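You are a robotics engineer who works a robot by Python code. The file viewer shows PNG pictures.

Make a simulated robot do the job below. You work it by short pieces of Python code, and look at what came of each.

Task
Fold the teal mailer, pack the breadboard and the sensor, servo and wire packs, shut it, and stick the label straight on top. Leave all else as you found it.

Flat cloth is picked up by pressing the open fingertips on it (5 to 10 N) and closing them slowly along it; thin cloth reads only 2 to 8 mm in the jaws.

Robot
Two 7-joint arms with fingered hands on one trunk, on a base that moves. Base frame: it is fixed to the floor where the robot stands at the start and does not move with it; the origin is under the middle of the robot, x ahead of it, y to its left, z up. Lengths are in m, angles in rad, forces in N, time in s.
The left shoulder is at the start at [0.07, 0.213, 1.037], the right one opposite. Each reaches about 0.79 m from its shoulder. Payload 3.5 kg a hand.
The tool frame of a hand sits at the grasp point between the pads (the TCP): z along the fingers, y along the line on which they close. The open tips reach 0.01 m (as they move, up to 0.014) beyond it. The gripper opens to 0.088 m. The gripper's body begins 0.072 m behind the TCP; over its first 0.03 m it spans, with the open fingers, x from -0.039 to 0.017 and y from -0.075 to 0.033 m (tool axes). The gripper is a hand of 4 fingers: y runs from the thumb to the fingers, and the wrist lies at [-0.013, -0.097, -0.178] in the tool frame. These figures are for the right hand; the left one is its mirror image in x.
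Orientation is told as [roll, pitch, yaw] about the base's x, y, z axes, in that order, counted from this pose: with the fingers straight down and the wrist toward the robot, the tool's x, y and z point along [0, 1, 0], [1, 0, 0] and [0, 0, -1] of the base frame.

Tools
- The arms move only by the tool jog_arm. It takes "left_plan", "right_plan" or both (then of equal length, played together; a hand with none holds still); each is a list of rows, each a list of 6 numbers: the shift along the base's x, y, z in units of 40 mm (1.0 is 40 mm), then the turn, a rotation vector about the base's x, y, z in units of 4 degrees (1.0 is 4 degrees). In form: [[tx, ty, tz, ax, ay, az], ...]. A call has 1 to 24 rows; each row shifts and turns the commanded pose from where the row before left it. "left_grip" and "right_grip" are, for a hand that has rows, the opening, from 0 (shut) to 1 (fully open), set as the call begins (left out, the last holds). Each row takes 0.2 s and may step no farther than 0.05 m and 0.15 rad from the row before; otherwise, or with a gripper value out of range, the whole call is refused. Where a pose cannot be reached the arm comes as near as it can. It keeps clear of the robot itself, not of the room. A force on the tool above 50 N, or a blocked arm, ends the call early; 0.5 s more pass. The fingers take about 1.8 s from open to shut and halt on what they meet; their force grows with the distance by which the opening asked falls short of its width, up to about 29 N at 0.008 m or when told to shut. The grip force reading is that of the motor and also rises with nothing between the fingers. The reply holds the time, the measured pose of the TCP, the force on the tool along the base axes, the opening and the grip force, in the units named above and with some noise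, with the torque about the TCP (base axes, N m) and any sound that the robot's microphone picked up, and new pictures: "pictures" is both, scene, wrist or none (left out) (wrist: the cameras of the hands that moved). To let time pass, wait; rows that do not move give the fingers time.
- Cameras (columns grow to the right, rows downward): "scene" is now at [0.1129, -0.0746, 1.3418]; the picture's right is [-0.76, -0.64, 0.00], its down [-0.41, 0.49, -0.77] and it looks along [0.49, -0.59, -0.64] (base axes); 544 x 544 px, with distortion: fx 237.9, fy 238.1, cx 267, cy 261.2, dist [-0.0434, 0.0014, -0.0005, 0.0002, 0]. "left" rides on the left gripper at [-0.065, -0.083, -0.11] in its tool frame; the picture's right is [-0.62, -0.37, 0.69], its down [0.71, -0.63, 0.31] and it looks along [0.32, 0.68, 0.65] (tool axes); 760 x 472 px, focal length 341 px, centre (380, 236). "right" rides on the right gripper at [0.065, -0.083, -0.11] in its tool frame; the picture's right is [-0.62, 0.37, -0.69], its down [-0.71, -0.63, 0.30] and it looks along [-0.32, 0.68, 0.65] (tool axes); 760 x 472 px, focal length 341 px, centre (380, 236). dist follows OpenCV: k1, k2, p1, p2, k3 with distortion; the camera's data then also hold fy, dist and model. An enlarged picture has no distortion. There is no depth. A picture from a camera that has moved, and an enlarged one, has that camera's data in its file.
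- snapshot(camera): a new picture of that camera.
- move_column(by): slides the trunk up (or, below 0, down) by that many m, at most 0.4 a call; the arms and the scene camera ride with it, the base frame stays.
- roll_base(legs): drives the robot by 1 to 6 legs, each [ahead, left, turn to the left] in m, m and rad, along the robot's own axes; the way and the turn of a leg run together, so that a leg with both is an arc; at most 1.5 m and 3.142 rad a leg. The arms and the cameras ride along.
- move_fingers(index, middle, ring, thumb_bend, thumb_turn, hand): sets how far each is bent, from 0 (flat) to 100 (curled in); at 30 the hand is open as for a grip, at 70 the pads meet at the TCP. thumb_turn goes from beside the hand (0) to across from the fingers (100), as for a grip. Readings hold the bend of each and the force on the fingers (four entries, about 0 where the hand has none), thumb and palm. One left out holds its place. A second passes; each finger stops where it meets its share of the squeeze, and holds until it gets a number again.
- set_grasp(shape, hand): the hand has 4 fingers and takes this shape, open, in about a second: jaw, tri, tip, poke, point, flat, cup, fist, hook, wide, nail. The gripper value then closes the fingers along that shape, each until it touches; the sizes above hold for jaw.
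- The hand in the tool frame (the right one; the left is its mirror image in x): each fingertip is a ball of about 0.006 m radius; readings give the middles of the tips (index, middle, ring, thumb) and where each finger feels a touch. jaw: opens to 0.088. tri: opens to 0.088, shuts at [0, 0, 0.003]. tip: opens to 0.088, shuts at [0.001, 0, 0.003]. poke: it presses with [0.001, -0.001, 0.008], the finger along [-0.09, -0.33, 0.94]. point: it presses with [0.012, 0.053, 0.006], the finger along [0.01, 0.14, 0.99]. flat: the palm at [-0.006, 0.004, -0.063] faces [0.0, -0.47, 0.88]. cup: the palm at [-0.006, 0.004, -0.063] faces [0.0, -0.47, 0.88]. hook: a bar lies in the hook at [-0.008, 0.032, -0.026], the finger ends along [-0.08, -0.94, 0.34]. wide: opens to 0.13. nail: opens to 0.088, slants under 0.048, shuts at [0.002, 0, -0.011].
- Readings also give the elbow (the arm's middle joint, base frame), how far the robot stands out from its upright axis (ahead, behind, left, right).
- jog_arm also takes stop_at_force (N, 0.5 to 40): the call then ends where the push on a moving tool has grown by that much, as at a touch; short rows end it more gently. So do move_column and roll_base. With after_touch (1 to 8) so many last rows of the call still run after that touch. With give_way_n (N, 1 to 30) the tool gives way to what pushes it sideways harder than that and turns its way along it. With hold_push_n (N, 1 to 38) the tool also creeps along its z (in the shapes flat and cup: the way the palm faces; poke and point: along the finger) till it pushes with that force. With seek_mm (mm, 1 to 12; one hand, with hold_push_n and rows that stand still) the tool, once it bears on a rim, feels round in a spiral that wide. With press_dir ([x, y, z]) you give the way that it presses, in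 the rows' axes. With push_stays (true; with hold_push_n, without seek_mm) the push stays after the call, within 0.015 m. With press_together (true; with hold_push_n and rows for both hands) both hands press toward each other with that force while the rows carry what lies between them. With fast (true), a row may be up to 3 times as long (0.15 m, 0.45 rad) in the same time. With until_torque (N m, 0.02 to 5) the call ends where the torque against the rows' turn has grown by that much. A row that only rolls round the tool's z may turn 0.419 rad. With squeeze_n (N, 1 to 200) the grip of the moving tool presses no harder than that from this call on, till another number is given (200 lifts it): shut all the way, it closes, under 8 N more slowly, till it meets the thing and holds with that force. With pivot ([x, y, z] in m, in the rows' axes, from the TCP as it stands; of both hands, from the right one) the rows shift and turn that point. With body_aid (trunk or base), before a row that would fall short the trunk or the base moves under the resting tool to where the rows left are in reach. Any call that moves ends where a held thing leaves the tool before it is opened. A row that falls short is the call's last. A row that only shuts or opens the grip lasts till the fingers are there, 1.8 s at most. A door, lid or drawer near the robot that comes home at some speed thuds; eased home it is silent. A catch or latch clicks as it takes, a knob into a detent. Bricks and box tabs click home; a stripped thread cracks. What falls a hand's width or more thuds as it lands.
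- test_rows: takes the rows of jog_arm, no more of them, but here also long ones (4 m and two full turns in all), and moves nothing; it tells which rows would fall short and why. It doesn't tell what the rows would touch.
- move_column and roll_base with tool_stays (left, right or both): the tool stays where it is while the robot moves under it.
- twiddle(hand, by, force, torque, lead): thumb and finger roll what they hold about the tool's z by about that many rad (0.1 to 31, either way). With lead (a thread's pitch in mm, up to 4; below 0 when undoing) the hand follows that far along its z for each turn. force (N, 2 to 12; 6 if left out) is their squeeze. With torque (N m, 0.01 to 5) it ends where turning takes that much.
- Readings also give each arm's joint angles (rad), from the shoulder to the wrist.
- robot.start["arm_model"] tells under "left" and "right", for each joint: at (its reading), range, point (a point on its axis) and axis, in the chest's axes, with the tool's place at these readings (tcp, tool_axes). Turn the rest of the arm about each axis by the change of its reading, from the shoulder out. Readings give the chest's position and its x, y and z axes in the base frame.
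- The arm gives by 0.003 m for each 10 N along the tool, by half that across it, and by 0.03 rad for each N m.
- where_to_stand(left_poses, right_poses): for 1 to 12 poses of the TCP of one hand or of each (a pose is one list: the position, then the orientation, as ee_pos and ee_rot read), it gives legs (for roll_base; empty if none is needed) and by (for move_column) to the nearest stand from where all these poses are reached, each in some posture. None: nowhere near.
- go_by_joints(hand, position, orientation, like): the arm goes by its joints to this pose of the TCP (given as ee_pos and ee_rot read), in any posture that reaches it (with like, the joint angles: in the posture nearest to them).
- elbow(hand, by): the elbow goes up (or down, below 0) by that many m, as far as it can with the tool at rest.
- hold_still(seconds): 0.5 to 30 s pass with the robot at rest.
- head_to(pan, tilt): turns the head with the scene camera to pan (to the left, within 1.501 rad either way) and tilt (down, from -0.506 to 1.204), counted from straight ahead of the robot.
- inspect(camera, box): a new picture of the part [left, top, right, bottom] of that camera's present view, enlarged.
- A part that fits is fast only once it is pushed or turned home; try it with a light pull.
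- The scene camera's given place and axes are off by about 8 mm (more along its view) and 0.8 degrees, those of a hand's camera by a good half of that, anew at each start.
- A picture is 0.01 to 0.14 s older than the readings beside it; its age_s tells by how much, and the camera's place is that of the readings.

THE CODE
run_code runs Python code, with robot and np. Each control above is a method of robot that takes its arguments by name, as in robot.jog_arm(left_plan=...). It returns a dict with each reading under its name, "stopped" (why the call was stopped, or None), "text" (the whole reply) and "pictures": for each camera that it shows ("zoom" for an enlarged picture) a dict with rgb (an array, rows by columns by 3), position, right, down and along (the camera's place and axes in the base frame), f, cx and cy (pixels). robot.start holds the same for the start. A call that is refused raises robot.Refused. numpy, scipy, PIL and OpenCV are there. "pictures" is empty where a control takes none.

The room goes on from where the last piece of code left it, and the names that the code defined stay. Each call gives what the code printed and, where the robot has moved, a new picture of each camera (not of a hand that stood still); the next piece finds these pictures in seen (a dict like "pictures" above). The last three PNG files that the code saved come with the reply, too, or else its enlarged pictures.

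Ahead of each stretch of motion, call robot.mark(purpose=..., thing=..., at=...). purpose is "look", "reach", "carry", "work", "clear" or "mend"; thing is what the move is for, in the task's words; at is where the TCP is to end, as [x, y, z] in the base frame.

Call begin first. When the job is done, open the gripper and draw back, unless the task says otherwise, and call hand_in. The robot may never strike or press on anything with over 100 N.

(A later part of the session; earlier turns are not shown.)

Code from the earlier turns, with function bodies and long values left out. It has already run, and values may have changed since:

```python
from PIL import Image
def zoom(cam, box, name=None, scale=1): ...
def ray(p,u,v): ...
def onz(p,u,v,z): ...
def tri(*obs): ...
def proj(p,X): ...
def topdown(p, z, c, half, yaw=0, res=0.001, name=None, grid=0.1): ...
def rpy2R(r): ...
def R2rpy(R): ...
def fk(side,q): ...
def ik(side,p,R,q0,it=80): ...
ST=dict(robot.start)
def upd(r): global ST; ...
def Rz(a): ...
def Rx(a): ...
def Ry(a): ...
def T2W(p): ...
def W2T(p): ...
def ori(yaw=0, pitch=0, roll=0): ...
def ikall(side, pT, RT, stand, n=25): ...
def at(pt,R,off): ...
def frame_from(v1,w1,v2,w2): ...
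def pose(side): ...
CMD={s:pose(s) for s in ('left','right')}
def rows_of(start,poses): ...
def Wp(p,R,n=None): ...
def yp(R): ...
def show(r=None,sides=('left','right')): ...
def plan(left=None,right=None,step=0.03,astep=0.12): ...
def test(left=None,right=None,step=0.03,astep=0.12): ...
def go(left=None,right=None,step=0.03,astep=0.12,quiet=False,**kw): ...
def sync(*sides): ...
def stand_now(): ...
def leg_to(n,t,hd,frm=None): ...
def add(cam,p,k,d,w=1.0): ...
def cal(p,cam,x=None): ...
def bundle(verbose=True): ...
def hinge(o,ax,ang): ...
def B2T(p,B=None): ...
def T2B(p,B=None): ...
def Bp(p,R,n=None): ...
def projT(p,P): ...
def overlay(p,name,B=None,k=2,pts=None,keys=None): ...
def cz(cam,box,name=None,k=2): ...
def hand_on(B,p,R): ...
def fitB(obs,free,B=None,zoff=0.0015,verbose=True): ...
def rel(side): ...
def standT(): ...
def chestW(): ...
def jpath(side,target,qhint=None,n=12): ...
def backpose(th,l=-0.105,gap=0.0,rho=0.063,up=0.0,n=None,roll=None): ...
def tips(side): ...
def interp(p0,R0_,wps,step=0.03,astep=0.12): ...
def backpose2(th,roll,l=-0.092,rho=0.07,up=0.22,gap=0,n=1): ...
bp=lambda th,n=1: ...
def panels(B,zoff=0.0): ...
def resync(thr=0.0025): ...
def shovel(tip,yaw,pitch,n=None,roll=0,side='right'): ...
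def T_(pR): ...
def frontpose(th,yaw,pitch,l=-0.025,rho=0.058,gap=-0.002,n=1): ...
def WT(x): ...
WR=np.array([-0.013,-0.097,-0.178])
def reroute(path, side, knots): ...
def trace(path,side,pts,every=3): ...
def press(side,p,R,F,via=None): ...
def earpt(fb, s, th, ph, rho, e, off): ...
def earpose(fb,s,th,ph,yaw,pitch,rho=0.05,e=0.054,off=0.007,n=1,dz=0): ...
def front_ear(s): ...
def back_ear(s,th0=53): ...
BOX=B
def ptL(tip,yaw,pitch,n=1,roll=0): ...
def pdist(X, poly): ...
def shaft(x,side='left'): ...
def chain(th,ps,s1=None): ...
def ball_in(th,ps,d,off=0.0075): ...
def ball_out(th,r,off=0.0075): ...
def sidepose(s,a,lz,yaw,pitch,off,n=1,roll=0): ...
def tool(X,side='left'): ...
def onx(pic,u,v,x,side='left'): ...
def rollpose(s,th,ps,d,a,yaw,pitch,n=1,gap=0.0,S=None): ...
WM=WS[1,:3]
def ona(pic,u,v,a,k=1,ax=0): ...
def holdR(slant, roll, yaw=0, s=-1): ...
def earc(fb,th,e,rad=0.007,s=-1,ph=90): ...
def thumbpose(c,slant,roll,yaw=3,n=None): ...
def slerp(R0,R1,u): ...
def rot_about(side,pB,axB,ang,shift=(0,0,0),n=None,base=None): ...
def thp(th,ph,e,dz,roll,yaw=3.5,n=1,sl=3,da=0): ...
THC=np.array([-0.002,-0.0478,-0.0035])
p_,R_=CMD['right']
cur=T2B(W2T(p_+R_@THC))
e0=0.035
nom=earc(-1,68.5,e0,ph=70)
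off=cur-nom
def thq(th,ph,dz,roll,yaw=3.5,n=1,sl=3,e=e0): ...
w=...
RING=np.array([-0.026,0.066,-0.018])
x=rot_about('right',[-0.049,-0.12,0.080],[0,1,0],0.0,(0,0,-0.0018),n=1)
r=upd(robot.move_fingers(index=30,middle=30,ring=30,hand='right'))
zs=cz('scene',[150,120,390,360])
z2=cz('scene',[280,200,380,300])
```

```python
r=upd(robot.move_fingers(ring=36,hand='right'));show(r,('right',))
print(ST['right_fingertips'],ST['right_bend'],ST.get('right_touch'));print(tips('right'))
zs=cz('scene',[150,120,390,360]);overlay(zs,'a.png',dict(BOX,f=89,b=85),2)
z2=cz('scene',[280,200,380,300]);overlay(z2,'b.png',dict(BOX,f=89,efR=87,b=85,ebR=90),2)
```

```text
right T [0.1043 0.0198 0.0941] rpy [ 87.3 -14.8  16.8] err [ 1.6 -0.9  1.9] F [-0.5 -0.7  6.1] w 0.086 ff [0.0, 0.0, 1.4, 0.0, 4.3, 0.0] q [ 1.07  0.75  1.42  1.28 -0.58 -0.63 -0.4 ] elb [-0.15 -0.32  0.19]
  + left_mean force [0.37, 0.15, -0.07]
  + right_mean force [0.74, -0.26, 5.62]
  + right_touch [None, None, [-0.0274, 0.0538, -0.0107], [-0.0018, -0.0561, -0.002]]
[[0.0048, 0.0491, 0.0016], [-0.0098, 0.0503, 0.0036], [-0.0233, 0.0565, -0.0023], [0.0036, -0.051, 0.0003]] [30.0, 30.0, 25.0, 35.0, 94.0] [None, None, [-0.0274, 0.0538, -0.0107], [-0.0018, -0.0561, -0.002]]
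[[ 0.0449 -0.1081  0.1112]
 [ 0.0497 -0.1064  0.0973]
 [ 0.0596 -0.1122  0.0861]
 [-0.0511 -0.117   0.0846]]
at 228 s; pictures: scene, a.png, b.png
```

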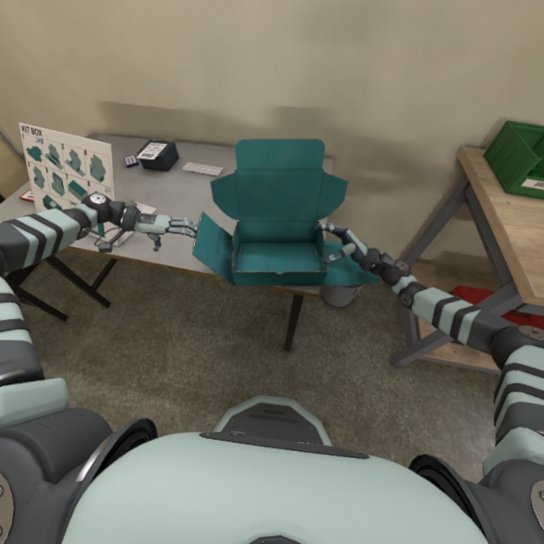

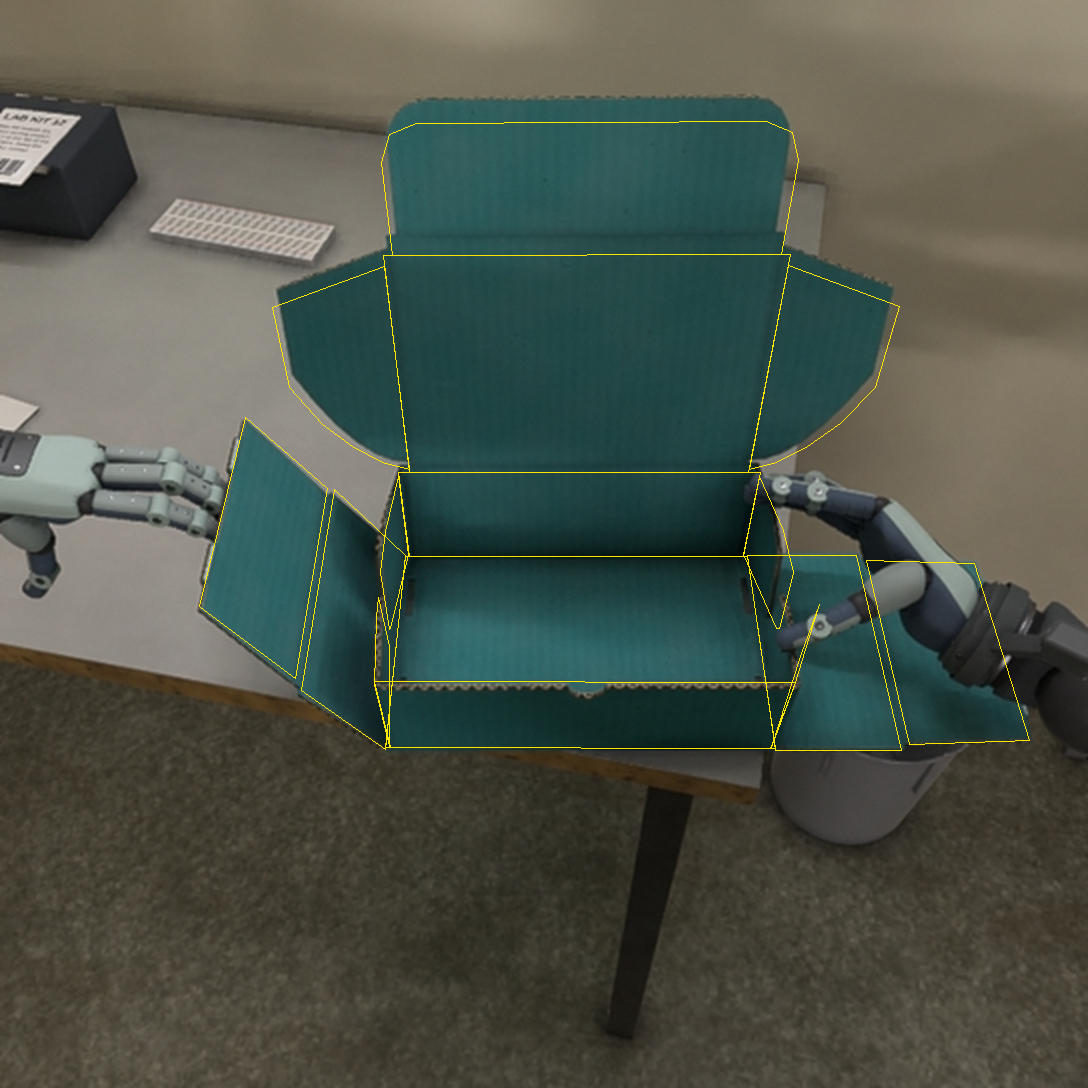

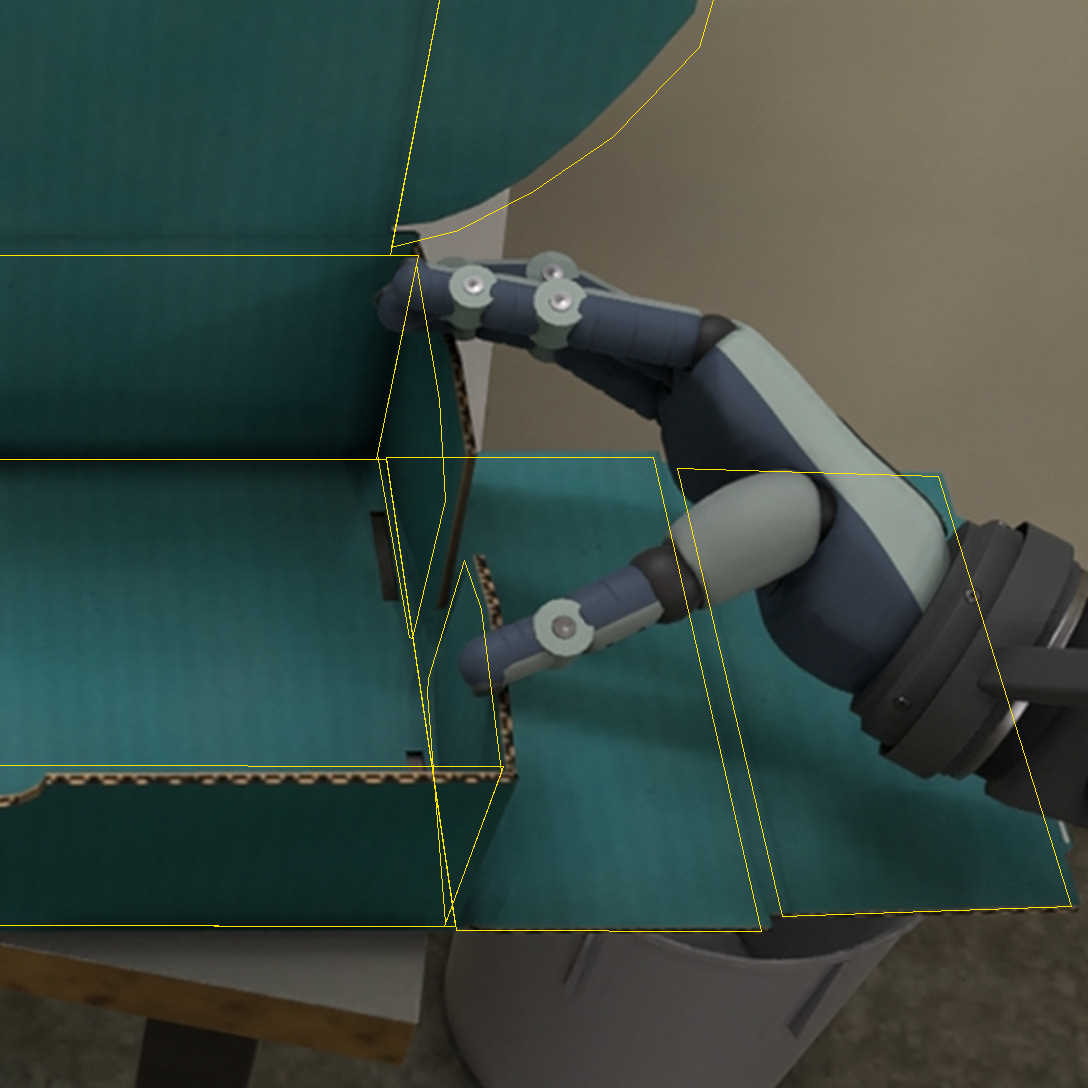

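```python
w5=[rollpose(1,*x) for x in ((61,4,0.070,0.004,90,24),(69,7,0.070,0.004,90,24),(77,10,0.069,0.004,90,24),(85,13,0.068,0.004,90,24),(90,19,0.066,0.004,90,24),(91,29,0.063,0.004,90,24),(91,39,0.060,0.004,90,24))]
for x in w5: print(np.round(T2B(W2T(x[0]+x[1]@WM)),3))
robot.mark(purpose='work',thing='teal mailer, left side wall',at=list(w5[-1][0]))
r=go(left=[x[:2] for x in w5],step=0.02);show()
print(ST['right_fingertips'],ST['right_bend'],ST.get('right_touch'));print(tips('right'))
zs=cz('scene',[190,150,370,310]);overlay(zs,'a.png',dict(BOX,f=87,b=83,oL=90,iL=39,efR=85,ebR=85,efL=90,ebL=90),2)
pr=cal(robot.snapshot(camera='right')['pictures']['right'],'right');Image.fromarray(pr['rgb']).resize((1140,708)).save('c.png')
```

```text
[0.004 0.201 0.136]
[0.004 0.178 0.147]
[0.004 0.153 0.153]
[0.004 0.128 0.155]
[0.004 0.108 0.152]
[0.004 0.095 0.145]
[0.004 0.087 0.137]
left T [0.0443 0.2729 0.0978] rpy [  0.2 -24.4 -77.6] err [-1.1 -1.4 -0.2] F [0.1 1.4 1.9] w 0.1301 ff [0.0, 2.0, 0.1, 0.1, 0.0, 0.1] q [ 1.97  0.76  0.5   1.42 -0.43 -0.87 -1.55] elb [-0.22  0.48  0.37]
  + left_touch [None, [0.0067, 0.0761, -0.006], None, None]
  + right_touch [None, None, [-0.0288, 0.0546, -0.0121], [-0.0016, -0.0567, -0.0022]]
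  + left joints allow a turn about the tool's z of [2.269, -5.585]
left T [0.0443 0.2729 0.0978] rpy [  0.2 -24.4 -77.6] err [-1.1 -1.4 -0.2] F [0.1 1.4 1.9] w 0.1301 ff [0.0, 2.0, 0.1, 0.1, 0.0, 0.1] q [ 1.97  0.76  0.5   1.42 -0.43 -0.87 -1.55] elb [-0.22  0.48  0.37]
right T [0.1043 0.0198 0.0943] rpy [ 87.1 -14.8  16.8] err [ 1.6 -0.9  2.1] F [-0.3 -0.   6.9] w 0.0874 ff [0.1, 0.0, 1.5, 0.0, 4.2, 0.0] q [ 1.07  0.75  1.42  1.28 -0.58 -0.63 -0.4 ] elb [-0.15 -0.32  0.19]
[[0.0048, 0.0491, 0.0016], [-0.0098, 0.0503, 0.0036], [-0.0232, 0.0577, -0.0032], [0.0031, -0.0525, 0.0007]] [30.0, 30.0, 25.0, 29.0, 96.0] [None, None, [-0.0288, 0.0546, -0.0121], [-0.0016, -0.0567, -0.0022]]
[[ 0.0449 -0.108   0.1114]
 [ 0.0497 -0.1064  0.0975]
 [ 0.0608 -0.113   0.0868]
 [-0.0525 -0.1167  0.0839]]
at 231 s; pictures: scene, left, a.png, c.png
```

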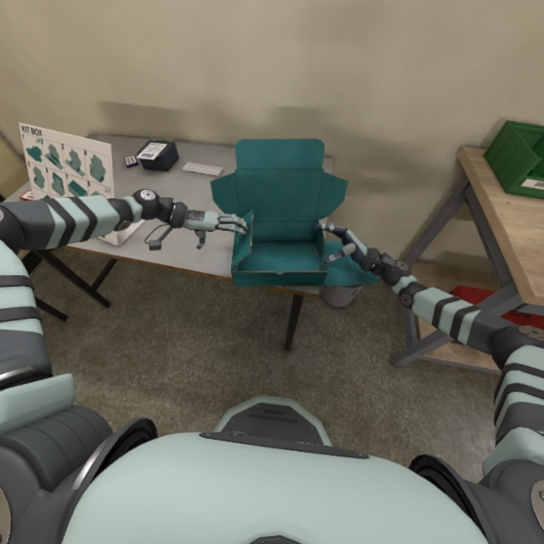

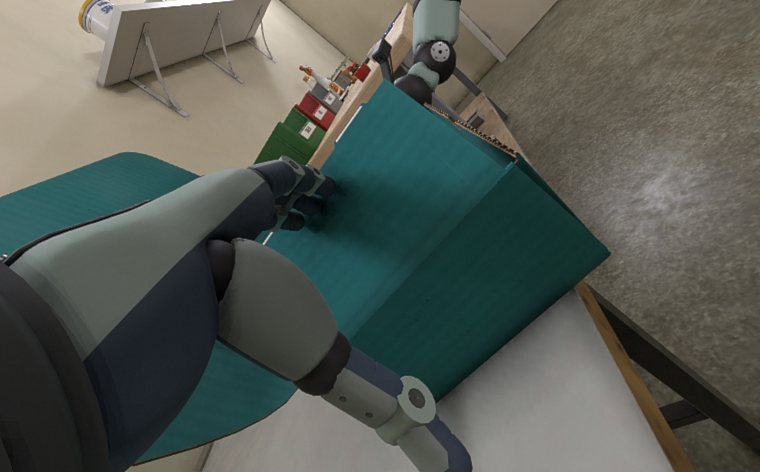

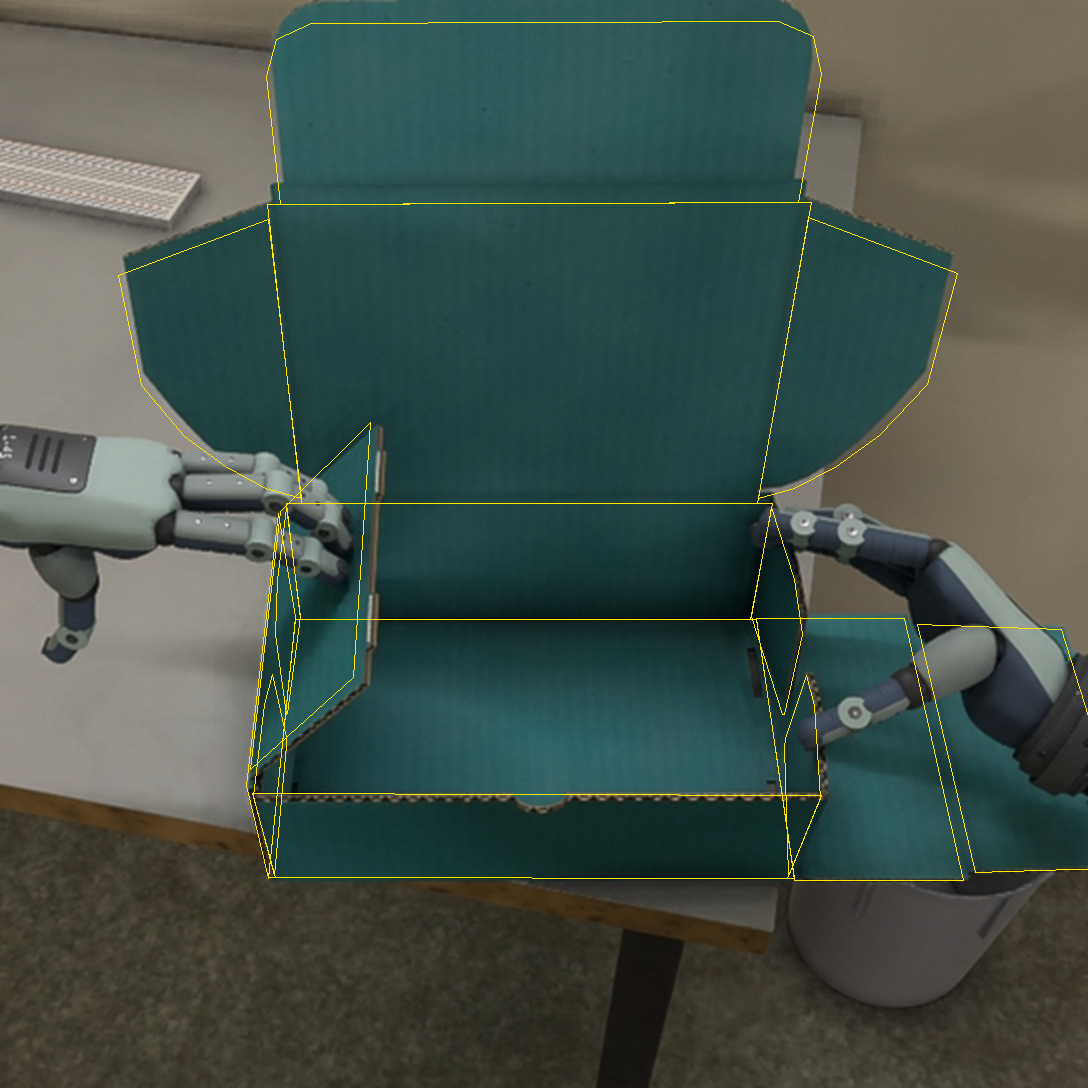

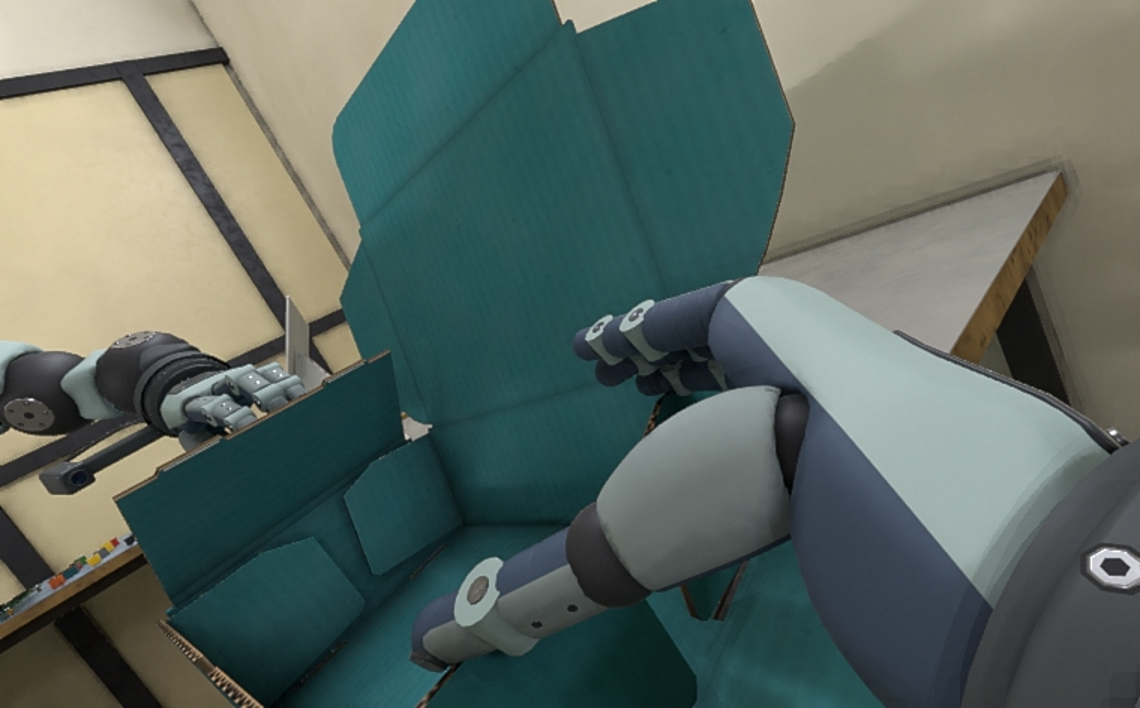

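```python
x=rot_about('right',[-0.052,-0.12,0.082],[0,1,0],1.3,(-0.002,0,0),n=2)
robot.mark(purpose='work',thing='teal mailer, back wall',at=list(x[0]))
r=go(right=[x])
r=upd(robot.move_fingers(ring=42,hand='right'));show(r,('right',))
print(ST['right_fingertips'],ST['right_bend'],ST.get('right_touch'));print(tips('right'))
zs=cz('scene',[190,150,370,310]);overlay(zs,'a.png',dict(BOX,f=85,b=85,oL=90,iL=43,efR=85,ebR=85,efL=90,ebL=90),2)
pr=cal(robot.snapshot(camera='right')['pictures']['right'],'right');overlay(pr,'c.png',dict(BOX,f=85,b=85,oL=90,iL=43,efR=85,ebR=85,efL=90,ebL=90),1.5)
```

```text
right T [0.1016 0.0193 0.0945] rpy [ 87.1 -13.8  16.6] err [ 0.6 -1.1  3.4] F [ 1.2 -0.1  6.7] w 0.0867 ff [0.1, 0.0, 2.8, 0.1, 3.7, 0.0] q [ 1.08  0.77  1.41  1.3  -0.56 -0.62 -0.4 ] elb [-0.15 -0.33  0.19]
  + left_touch [None, [0.0068, 0.0749, -0.0063], None, None]
  + right_touch [None, None, [-0.0277, 0.0545, -0.0124], [-0.0034, -0.0565, -0.0021]]
  + right joints allow a turn about the tool's z of [2.443, -0.698]
right T [0.101  0.0196 0.0941] rpy [ 86.9 -13.5  16.7] err [-0.  -0.8  3. ] F [ 0.7 -0.7  6.4] w 0.089 ff [0.0, 0.1, 1.9, 0.0, 4.8, 0.0] q [ 1.08  0.77  1.41  1.3  -0.56 -0.61 -0.4 ] elb [-0.15 -0.32  0.2 ]
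  + left_mean force [0.31, 1.28, 1.74]
  + left_touch [None, [0.0074, 0.0749, -0.0063], None, None]
  + right_mean force [1.3, -0.48, 6.87]
  + right_touch [None, None, [-0.0267, 0.0502, -0.0092], [-0.0025, -0.0565, -0.0033]]
[[0.0048, 0.0491, 0.0016], [-0.0098, 0.0503, 0.0036], [-0.0233, 0.0488, -0.0006], [0.0029, -0.0548, 0.0001]] [30.0, 30.0, 31.0, 15.0, 94.0] [None, None, [-0.0267, 0.0502, -0.0092], [-0.0025, -0.0565, -0.0033]]
[[ 0.042  -0.1076  0.1102]
 [ 0.0465 -0.106   0.0962]
 [ 0.0485 -0.1108  0.0829]
 [-0.0581 -0.117   0.0841]]
at 233 s; pictures: scene, a.png, c.png
```

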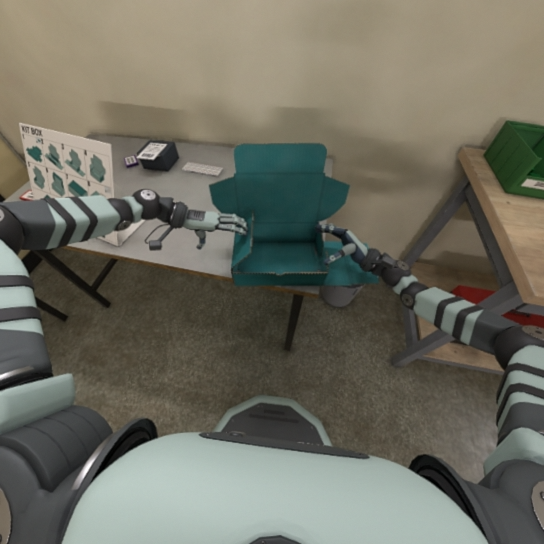

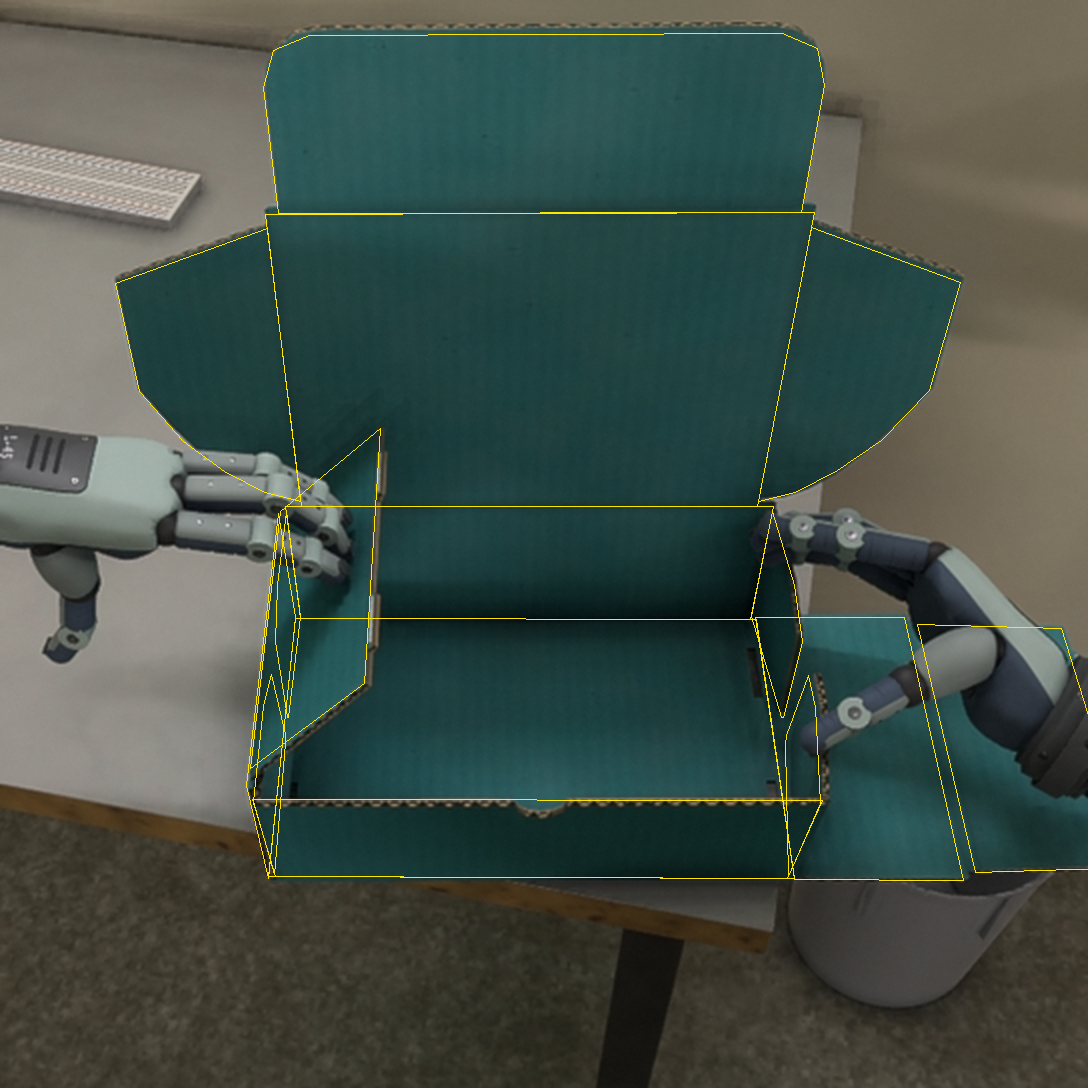

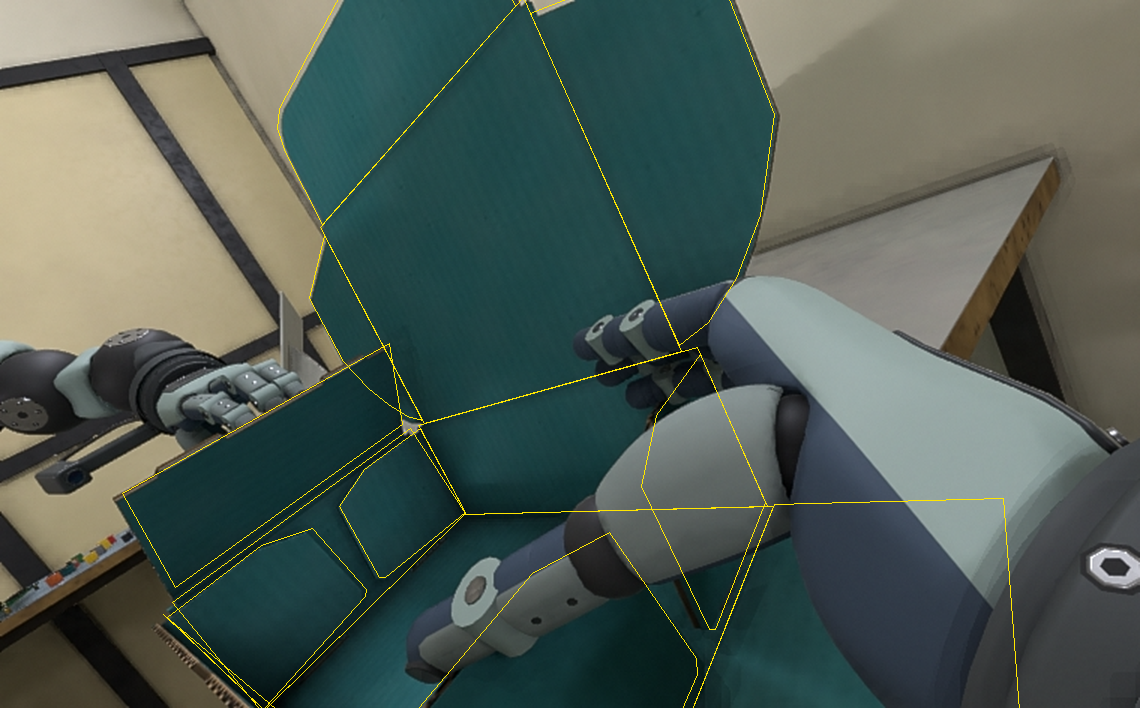

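```python
w6=[rollpose(1,*x) for x in ((91,50,0.057,0.004,90,25),(91,61,0.054,0.004,90,27),(91,72,0.052,0.004,90,29),(91,82,0.050,0.004,90,31))]
robot.mark(purpose='work',thing='teal mailer, left inner wall',at=list(w6[-1][0]))
r=go(left=[x[:2] for x in w6],step=0.02);show(None,('right',))
def tipz(y): return float(np.interp(y,[0.006,0.03,0.05,0.066,0.0715],[0.003,0.0045,0.002,-0.005,-0.012]))
def jawpose(s,Fb,span,pitch,n=1,a=-0.004):
    R=ori(-s*90,pitch);return Bp(at([a,s*Fb[0],Fb[1]],R,[0,span/2,tipz(span/2)]),R,n)
def twopt(ps,d,zt,lt=0.1315):
    Fb=ball_in(90,ps,d);v=Fb-np.array([lt,zt]);return Fb,np.linalg.norm(v),np.degrees(np.arctan2(v[1],-v[0]))
for ps,d,zt in ((95,0.04,0.046),(120,0.04,0.044),(140,0.04,0.043),(160,0.04,0.042),(175,0.04,0.04)): print(ps,twopt(ps,d,zt))
print(tips('left'))
zs=cz('scene',[190,150,370,310]);overlay(zs,'a.png',dict(BOX,f=84,b=84.5,oL=90,iL=83,efR=85,ebR=85,efL=90,ebL=90),2)
pr=cal(robot.snapshot(camera='right')['pictures']['right'],'right');Image.fromarray(pr['rgb']).resize((1140,708)).save('c.png')
```

```text
left T [0.0513 0.249  0.0507] rpy [  0.5 -31.3 -77.7] err [ 1.  -2.8 -1.8] F [ 0.4 -0.5  2.5] w 0.13 ff [0.2, 2.2, 0.0, 0.0, 0.1, 0.0] q [ 1.71  0.74  0.63  1.32 -0.56 -0.85 -1.56] elb [-0.21  0.47  0.32]
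  + left_touch [None, [0.0083, 0.07, -0.0075], None, None]
  + right_touch [None, None, [-0.0267, 0.0494, -0.0093], [-0.0015, -0.058, -0.0036]]
  + left joints allow a turn about the tool's z of [2.269, -5.76]
right T [0.1024 0.0191 0.0925] rpy [ 86.9 -13.5  16.7] err [ 1.4 -1.3  1.4] F [ 1.2 -0.2  7.2] w 0.0901 ff [0.0, 0.0, 1.9, 0.1, 4.7, 0.0] q [ 1.08  0.77  1.41  1.3  -0.56 -0.61 -0.4 ] elb [-0.15 -0.32  0.2 ]
95 (array([0.0784, 0.0887]), np.float64(0.0682008870466889), np.float64(38.807021243632676))
120 (array([0.0797, 0.0701]), np.float64(0.05806616853515585), np.float64(26.760717351772676))
140 (array([0.0861, 0.0568]), np.float64(0.047438789437151664), np.float64(16.954660485960975))
160 (array([0.0966, 0.0466]), np.float64(0.03523063629380482), np.float64(7.455563774388778))
175 (array([0.1062, 0.0416]), np.float64(0.025301118420161892), np.float64(3.581874959260131))
[[-0.01    0.0681  0.0985]
 [ 0.0045  0.0662  0.0971]
 [ 0.0181  0.0677  0.0996]
 [-0.0041  0.1895  0.0245]]
at 234 s; pictures: scene, left, a.png, c.png
```

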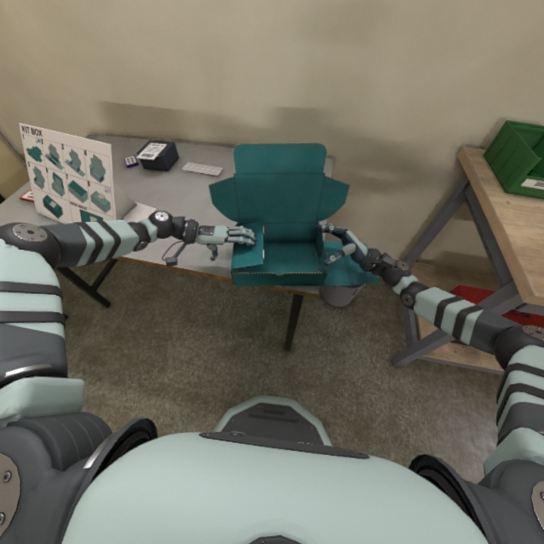

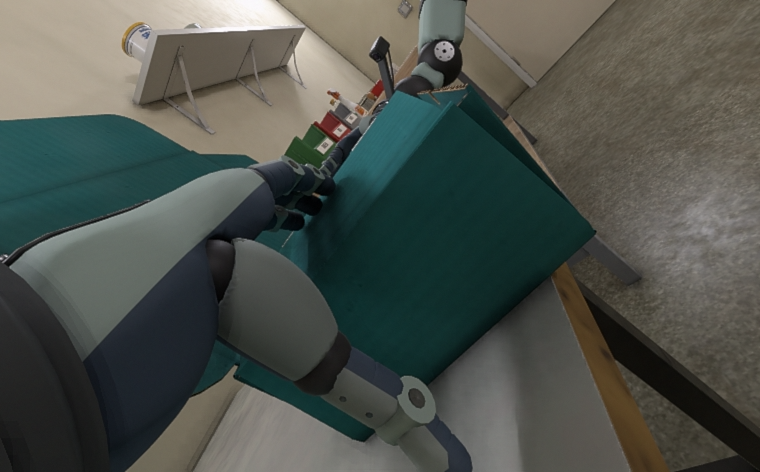

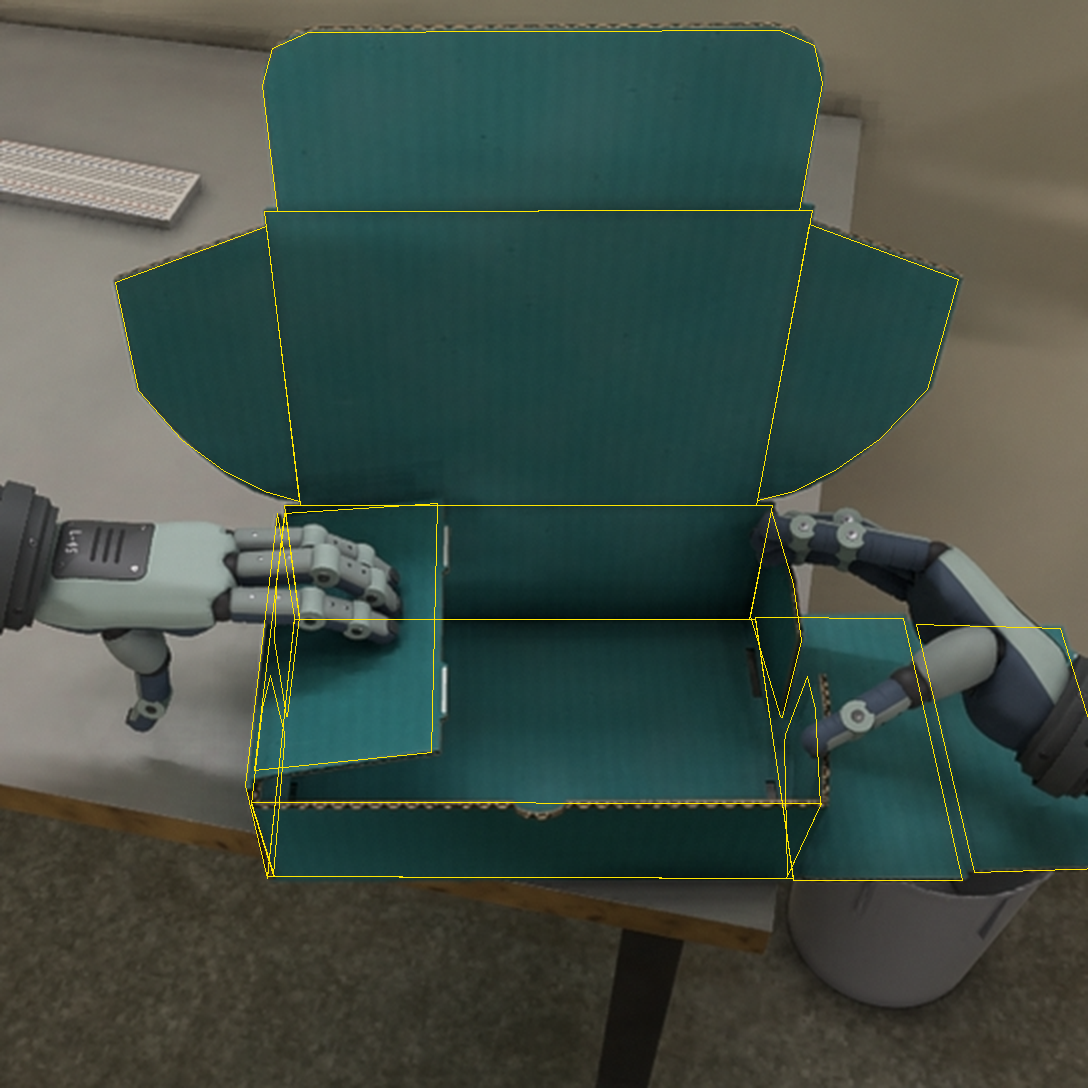

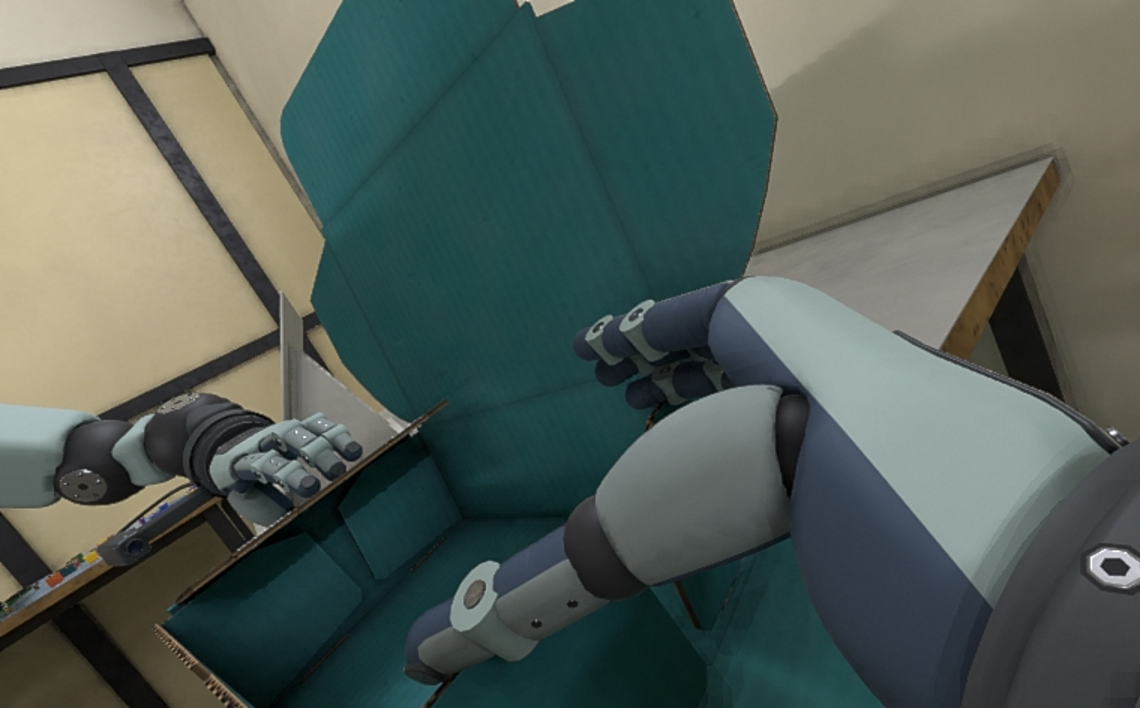

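```python
F0=np.array([0.068,0.098]);F1=np.array([0.0784,0.0882])
w7=[jawpose(1,F0+(F1-F0)*u,0.143+(0.070-0.143)*u,31+8*u) for u in np.linspace(0,1,7)[1:]]
robot.mark(purpose='work',thing='teal mailer, left inner wall',at=list(w7[-1][0]))
r=go(left=w7,left_grip=0.446);show(None,('right',))
print(ST['left_fingertips'],tips('left'))
zs=cz('scene',[190,150,370,310]);overlay(zs,'a.png',dict(BOX,f=84,b=84.5,oL=90,iL=95,efR=85,ebR=85,efL=90,ebL=90),2)
pr=cal(robot.snapshot(camera='right')['pictures']['right'],'right');Image.fromarray(pr['rgb']).resize((1140,708)).save('c.png')
```

```text
left T [0.0546 0.2366 0.0689] rpy [  0.  -38.9 -77.5] err [ 0.2  0.8 -0.3] F [-1.1  2.3  1.4] w 0.0491 ff [3.7, 0.2, 0.0, 0.1, 6.2, 0.1] q [ 1.61  0.76  0.76  1.28 -0.65 -0.89 -1.5 ] elb [-0.21  0.47  0.3 ]
  + left_touch [[-0.0047, 0.0331, 0.009], None, None, [0.0023, -0.0052, 0.0053]]
  + right_touch [None, None, [-0.0278, 0.0519, -0.0122], [-0.0019, -0.0567, -0.0057]]
  + left joints allow a turn about the tool's z of [2.269, -5.76]
right T [0.1025 0.0195 0.0921] rpy [ 86.9 -13.5  16.7] err [ 1.5 -0.9  1. ] F [ 0.5 -1.   4.4] w 0.0918 ff [0.1, 0.1, 1.1, 0.1, 1.7, 0.1] q [ 1.08  0.77  1.4   1.3  -0.56 -0.62 -0.4 ] elb [-0.15 -0.32  0.2 ]
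[[-0.0044, 0.0348, 0.006], [0.0087, 0.0351, 0.0042], [0.0224, 0.0414, 0.0007], [-0.0009, -0.0069, -0.0013]] [[-0.0078  0.0779  0.0861]
 [ 0.0053  0.0789  0.0877]
 [ 0.019   0.0763  0.0944]
 [-0.0045  0.115   0.0656]]
at 238 s; pictures: scene, left, a.png, c.png
```

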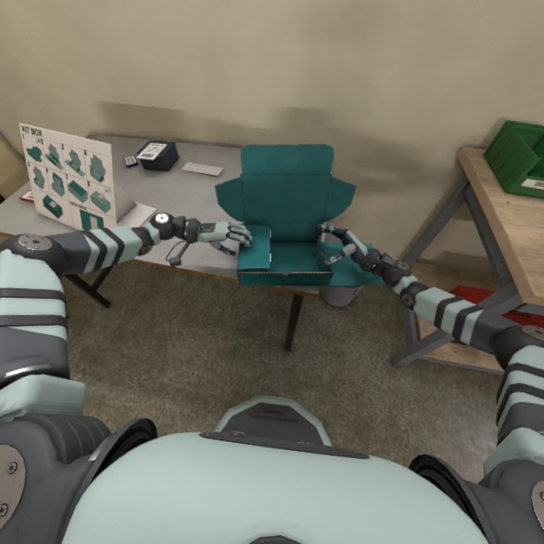

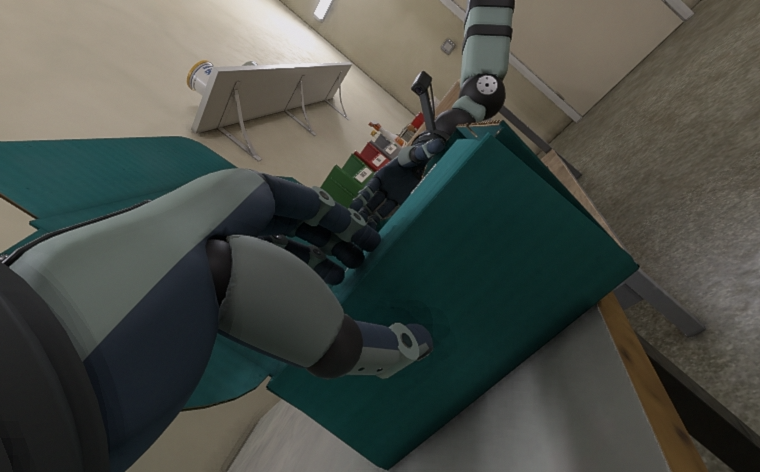

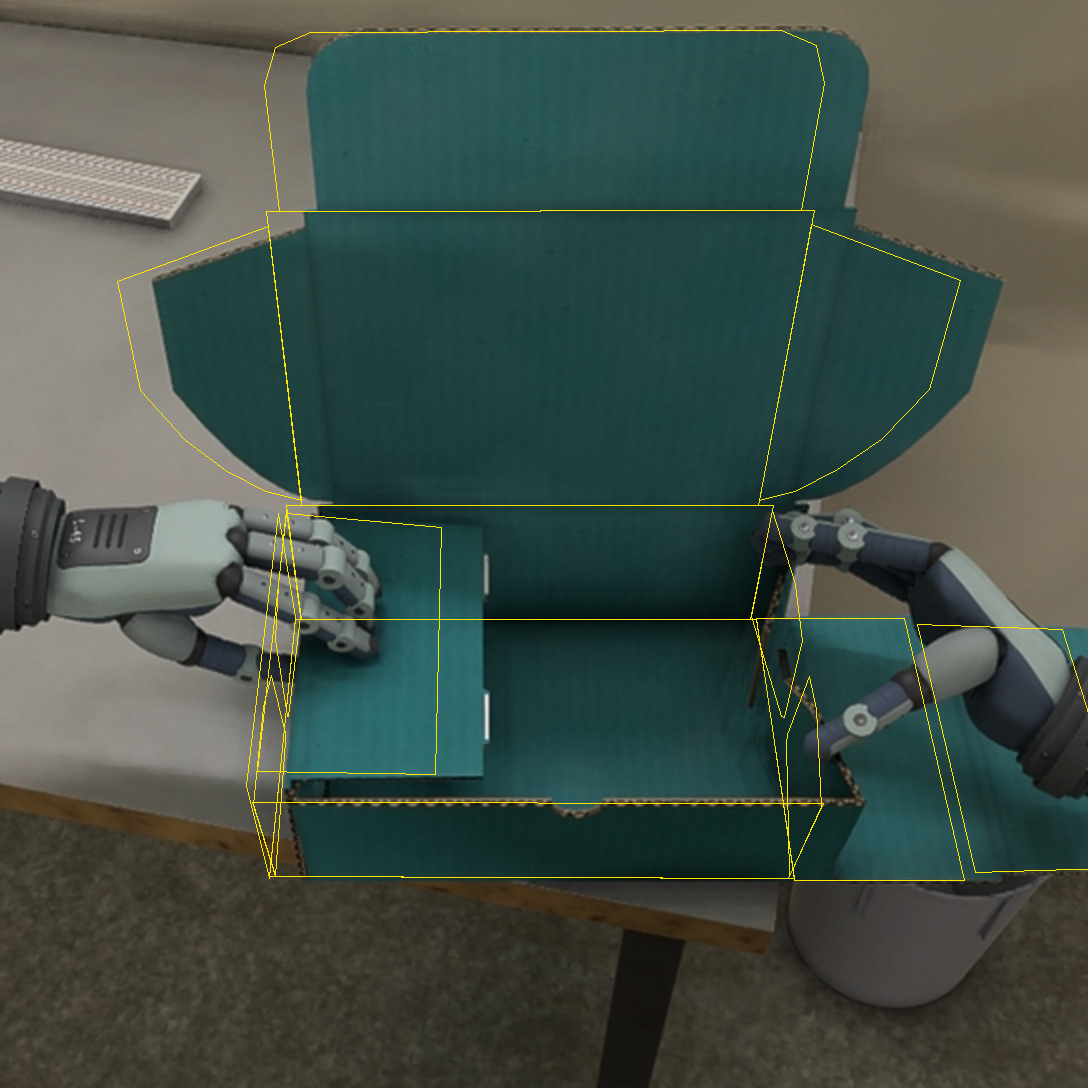

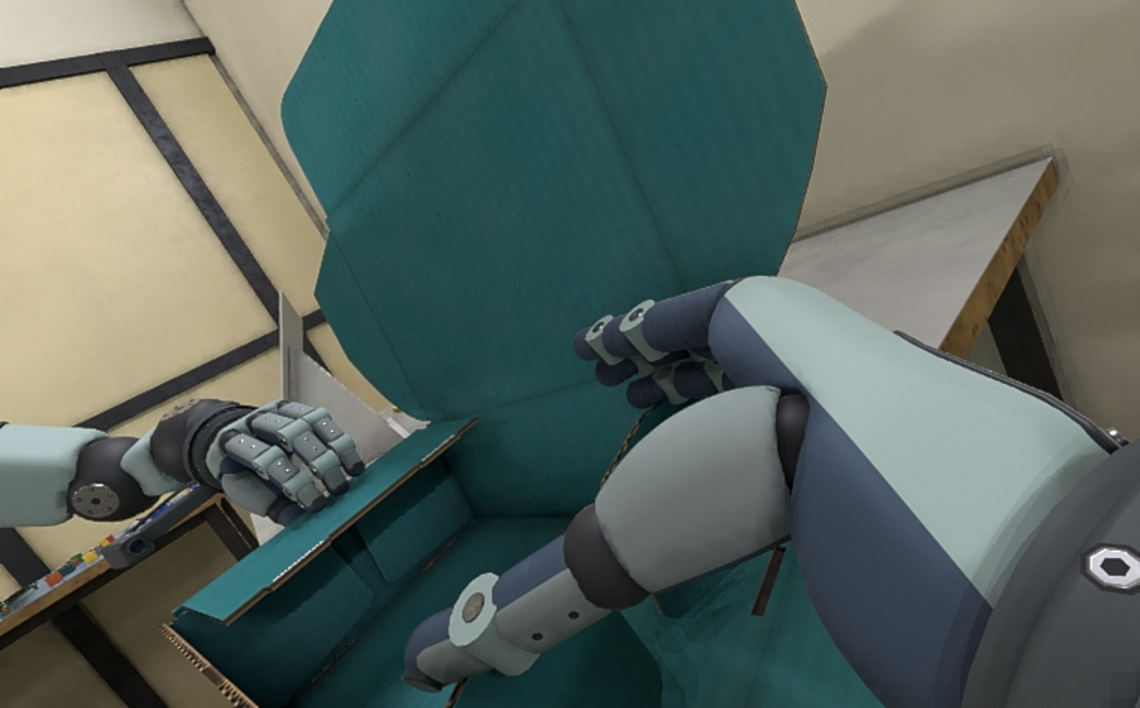

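```python
TT=np.array([-0.0009,-0.0069,-0.0013]);FT=np.array([0.0,0.035,0.005])
p_,R_=CMD['left'];t0=T2B(W2T(p_+R_@TT));print(t0)
def tpose(lz,pitch,n=1,a=None):
    R=ori(-90,pitch);return Bp(at([t0[0] if a is None else a,lz[0],lz[1]],R,TT),R,n)
w8=[tpose(lz,pt) for lz,pt in (((0.116,0.063),33),((0.1165,0.060),27),((0.117,0.057),21),((0.119,0.054),15),((0.122,0.050),10),((0.125,0.046),6))]
trace(w8,'left',[TT*[-1,1,1],FT],1)
robot.mark(purpose='work',thing='teal mailer, left inner wall',at=list(w8[-1][0]))
r=go(left=w8);show(None,('right',))
print(ST['left_fingertips'],tips('left'))
zs=cz('scene',[190,150,370,310]);overlay(zs,'a.png',dict(BOX,f=84,b=84.5,oL=90,iL=145,efR=85,ebR=85,efL=90,ebL=90),2)
pr=cal(robot.snapshot(camera='right')['pictures']['right'],'right');Image.fromarray(pr['rgb']).resize((1140,708)).save('c.png')
```

```text
[-0.0049  0.1142  0.0659]
[-0.005  0.116  0.063] [-0.004  0.077  0.081]
[-0.005  0.116  0.06 ] [-0.004  0.076  0.073]
[-0.005  0.117  0.057] [-0.004  0.076  0.066]
[-0.005  0.119  0.054] [-0.004  0.077  0.059]
[-0.005  0.122  0.05 ] [-0.004  0.08   0.051]
[-0.005  0.125  0.046] [-0.004  0.083  0.044]
[-0.005  0.125  0.046] [-0.004  0.083  0.044]
left T [0.0527 0.2441 0.047 ] rpy [  0.4  -6.4 -77.9] err [ 0.4 -1.4  1.6] F [-0.1 -2.1  3.1] w 0.0587 ff [1.5, 1.6, 0.1, 0.0, 0.1, 0.1] q [ 2.01  0.51  0.41  1.46 -0.21 -0.68 -1.59] elb [-0.19  0.42  0.4 ]
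  + left_touch [[-0.0054, 0.0309, 0.0053], [0.0095, 0.0311, 0.0041], None, None]
  + right_touch [None, None, [-0.0273, 0.0514, -0.0132], [-0.002, -0.0563, -0.0061]]
  + left joints allow a turn about the tool's z of [2.618, -5.585]
right T [0.1024 0.0186 0.092 ] rpy [ 86.9 -13.5  16.7] err [ 1.4 -1.7  0.9] F [0.6 0.  5.4] w 0.0906 ff [0.0, 0.0, 1.9, 0.0, 4.0, 0.0] q [ 1.08  0.77  1.41  1.3  -0.56 -0.61 -0.4 ] elb [-0.15 -0.32  0.2 ]
[[-0.0044, 0.0356, 0.0034], [0.0092, 0.0356, 0.0027], [0.0225, 0.0344, 0.0002], [0.0003, -0.036, 0.003]] [[-0.0083  0.0808  0.0476]
 [ 0.0053  0.0808  0.0484]
 [ 0.0185  0.0823  0.0508]
 [-0.0035  0.152   0.04  ]]
at 239 s; pictures: scene, left, a.png, c.png
```

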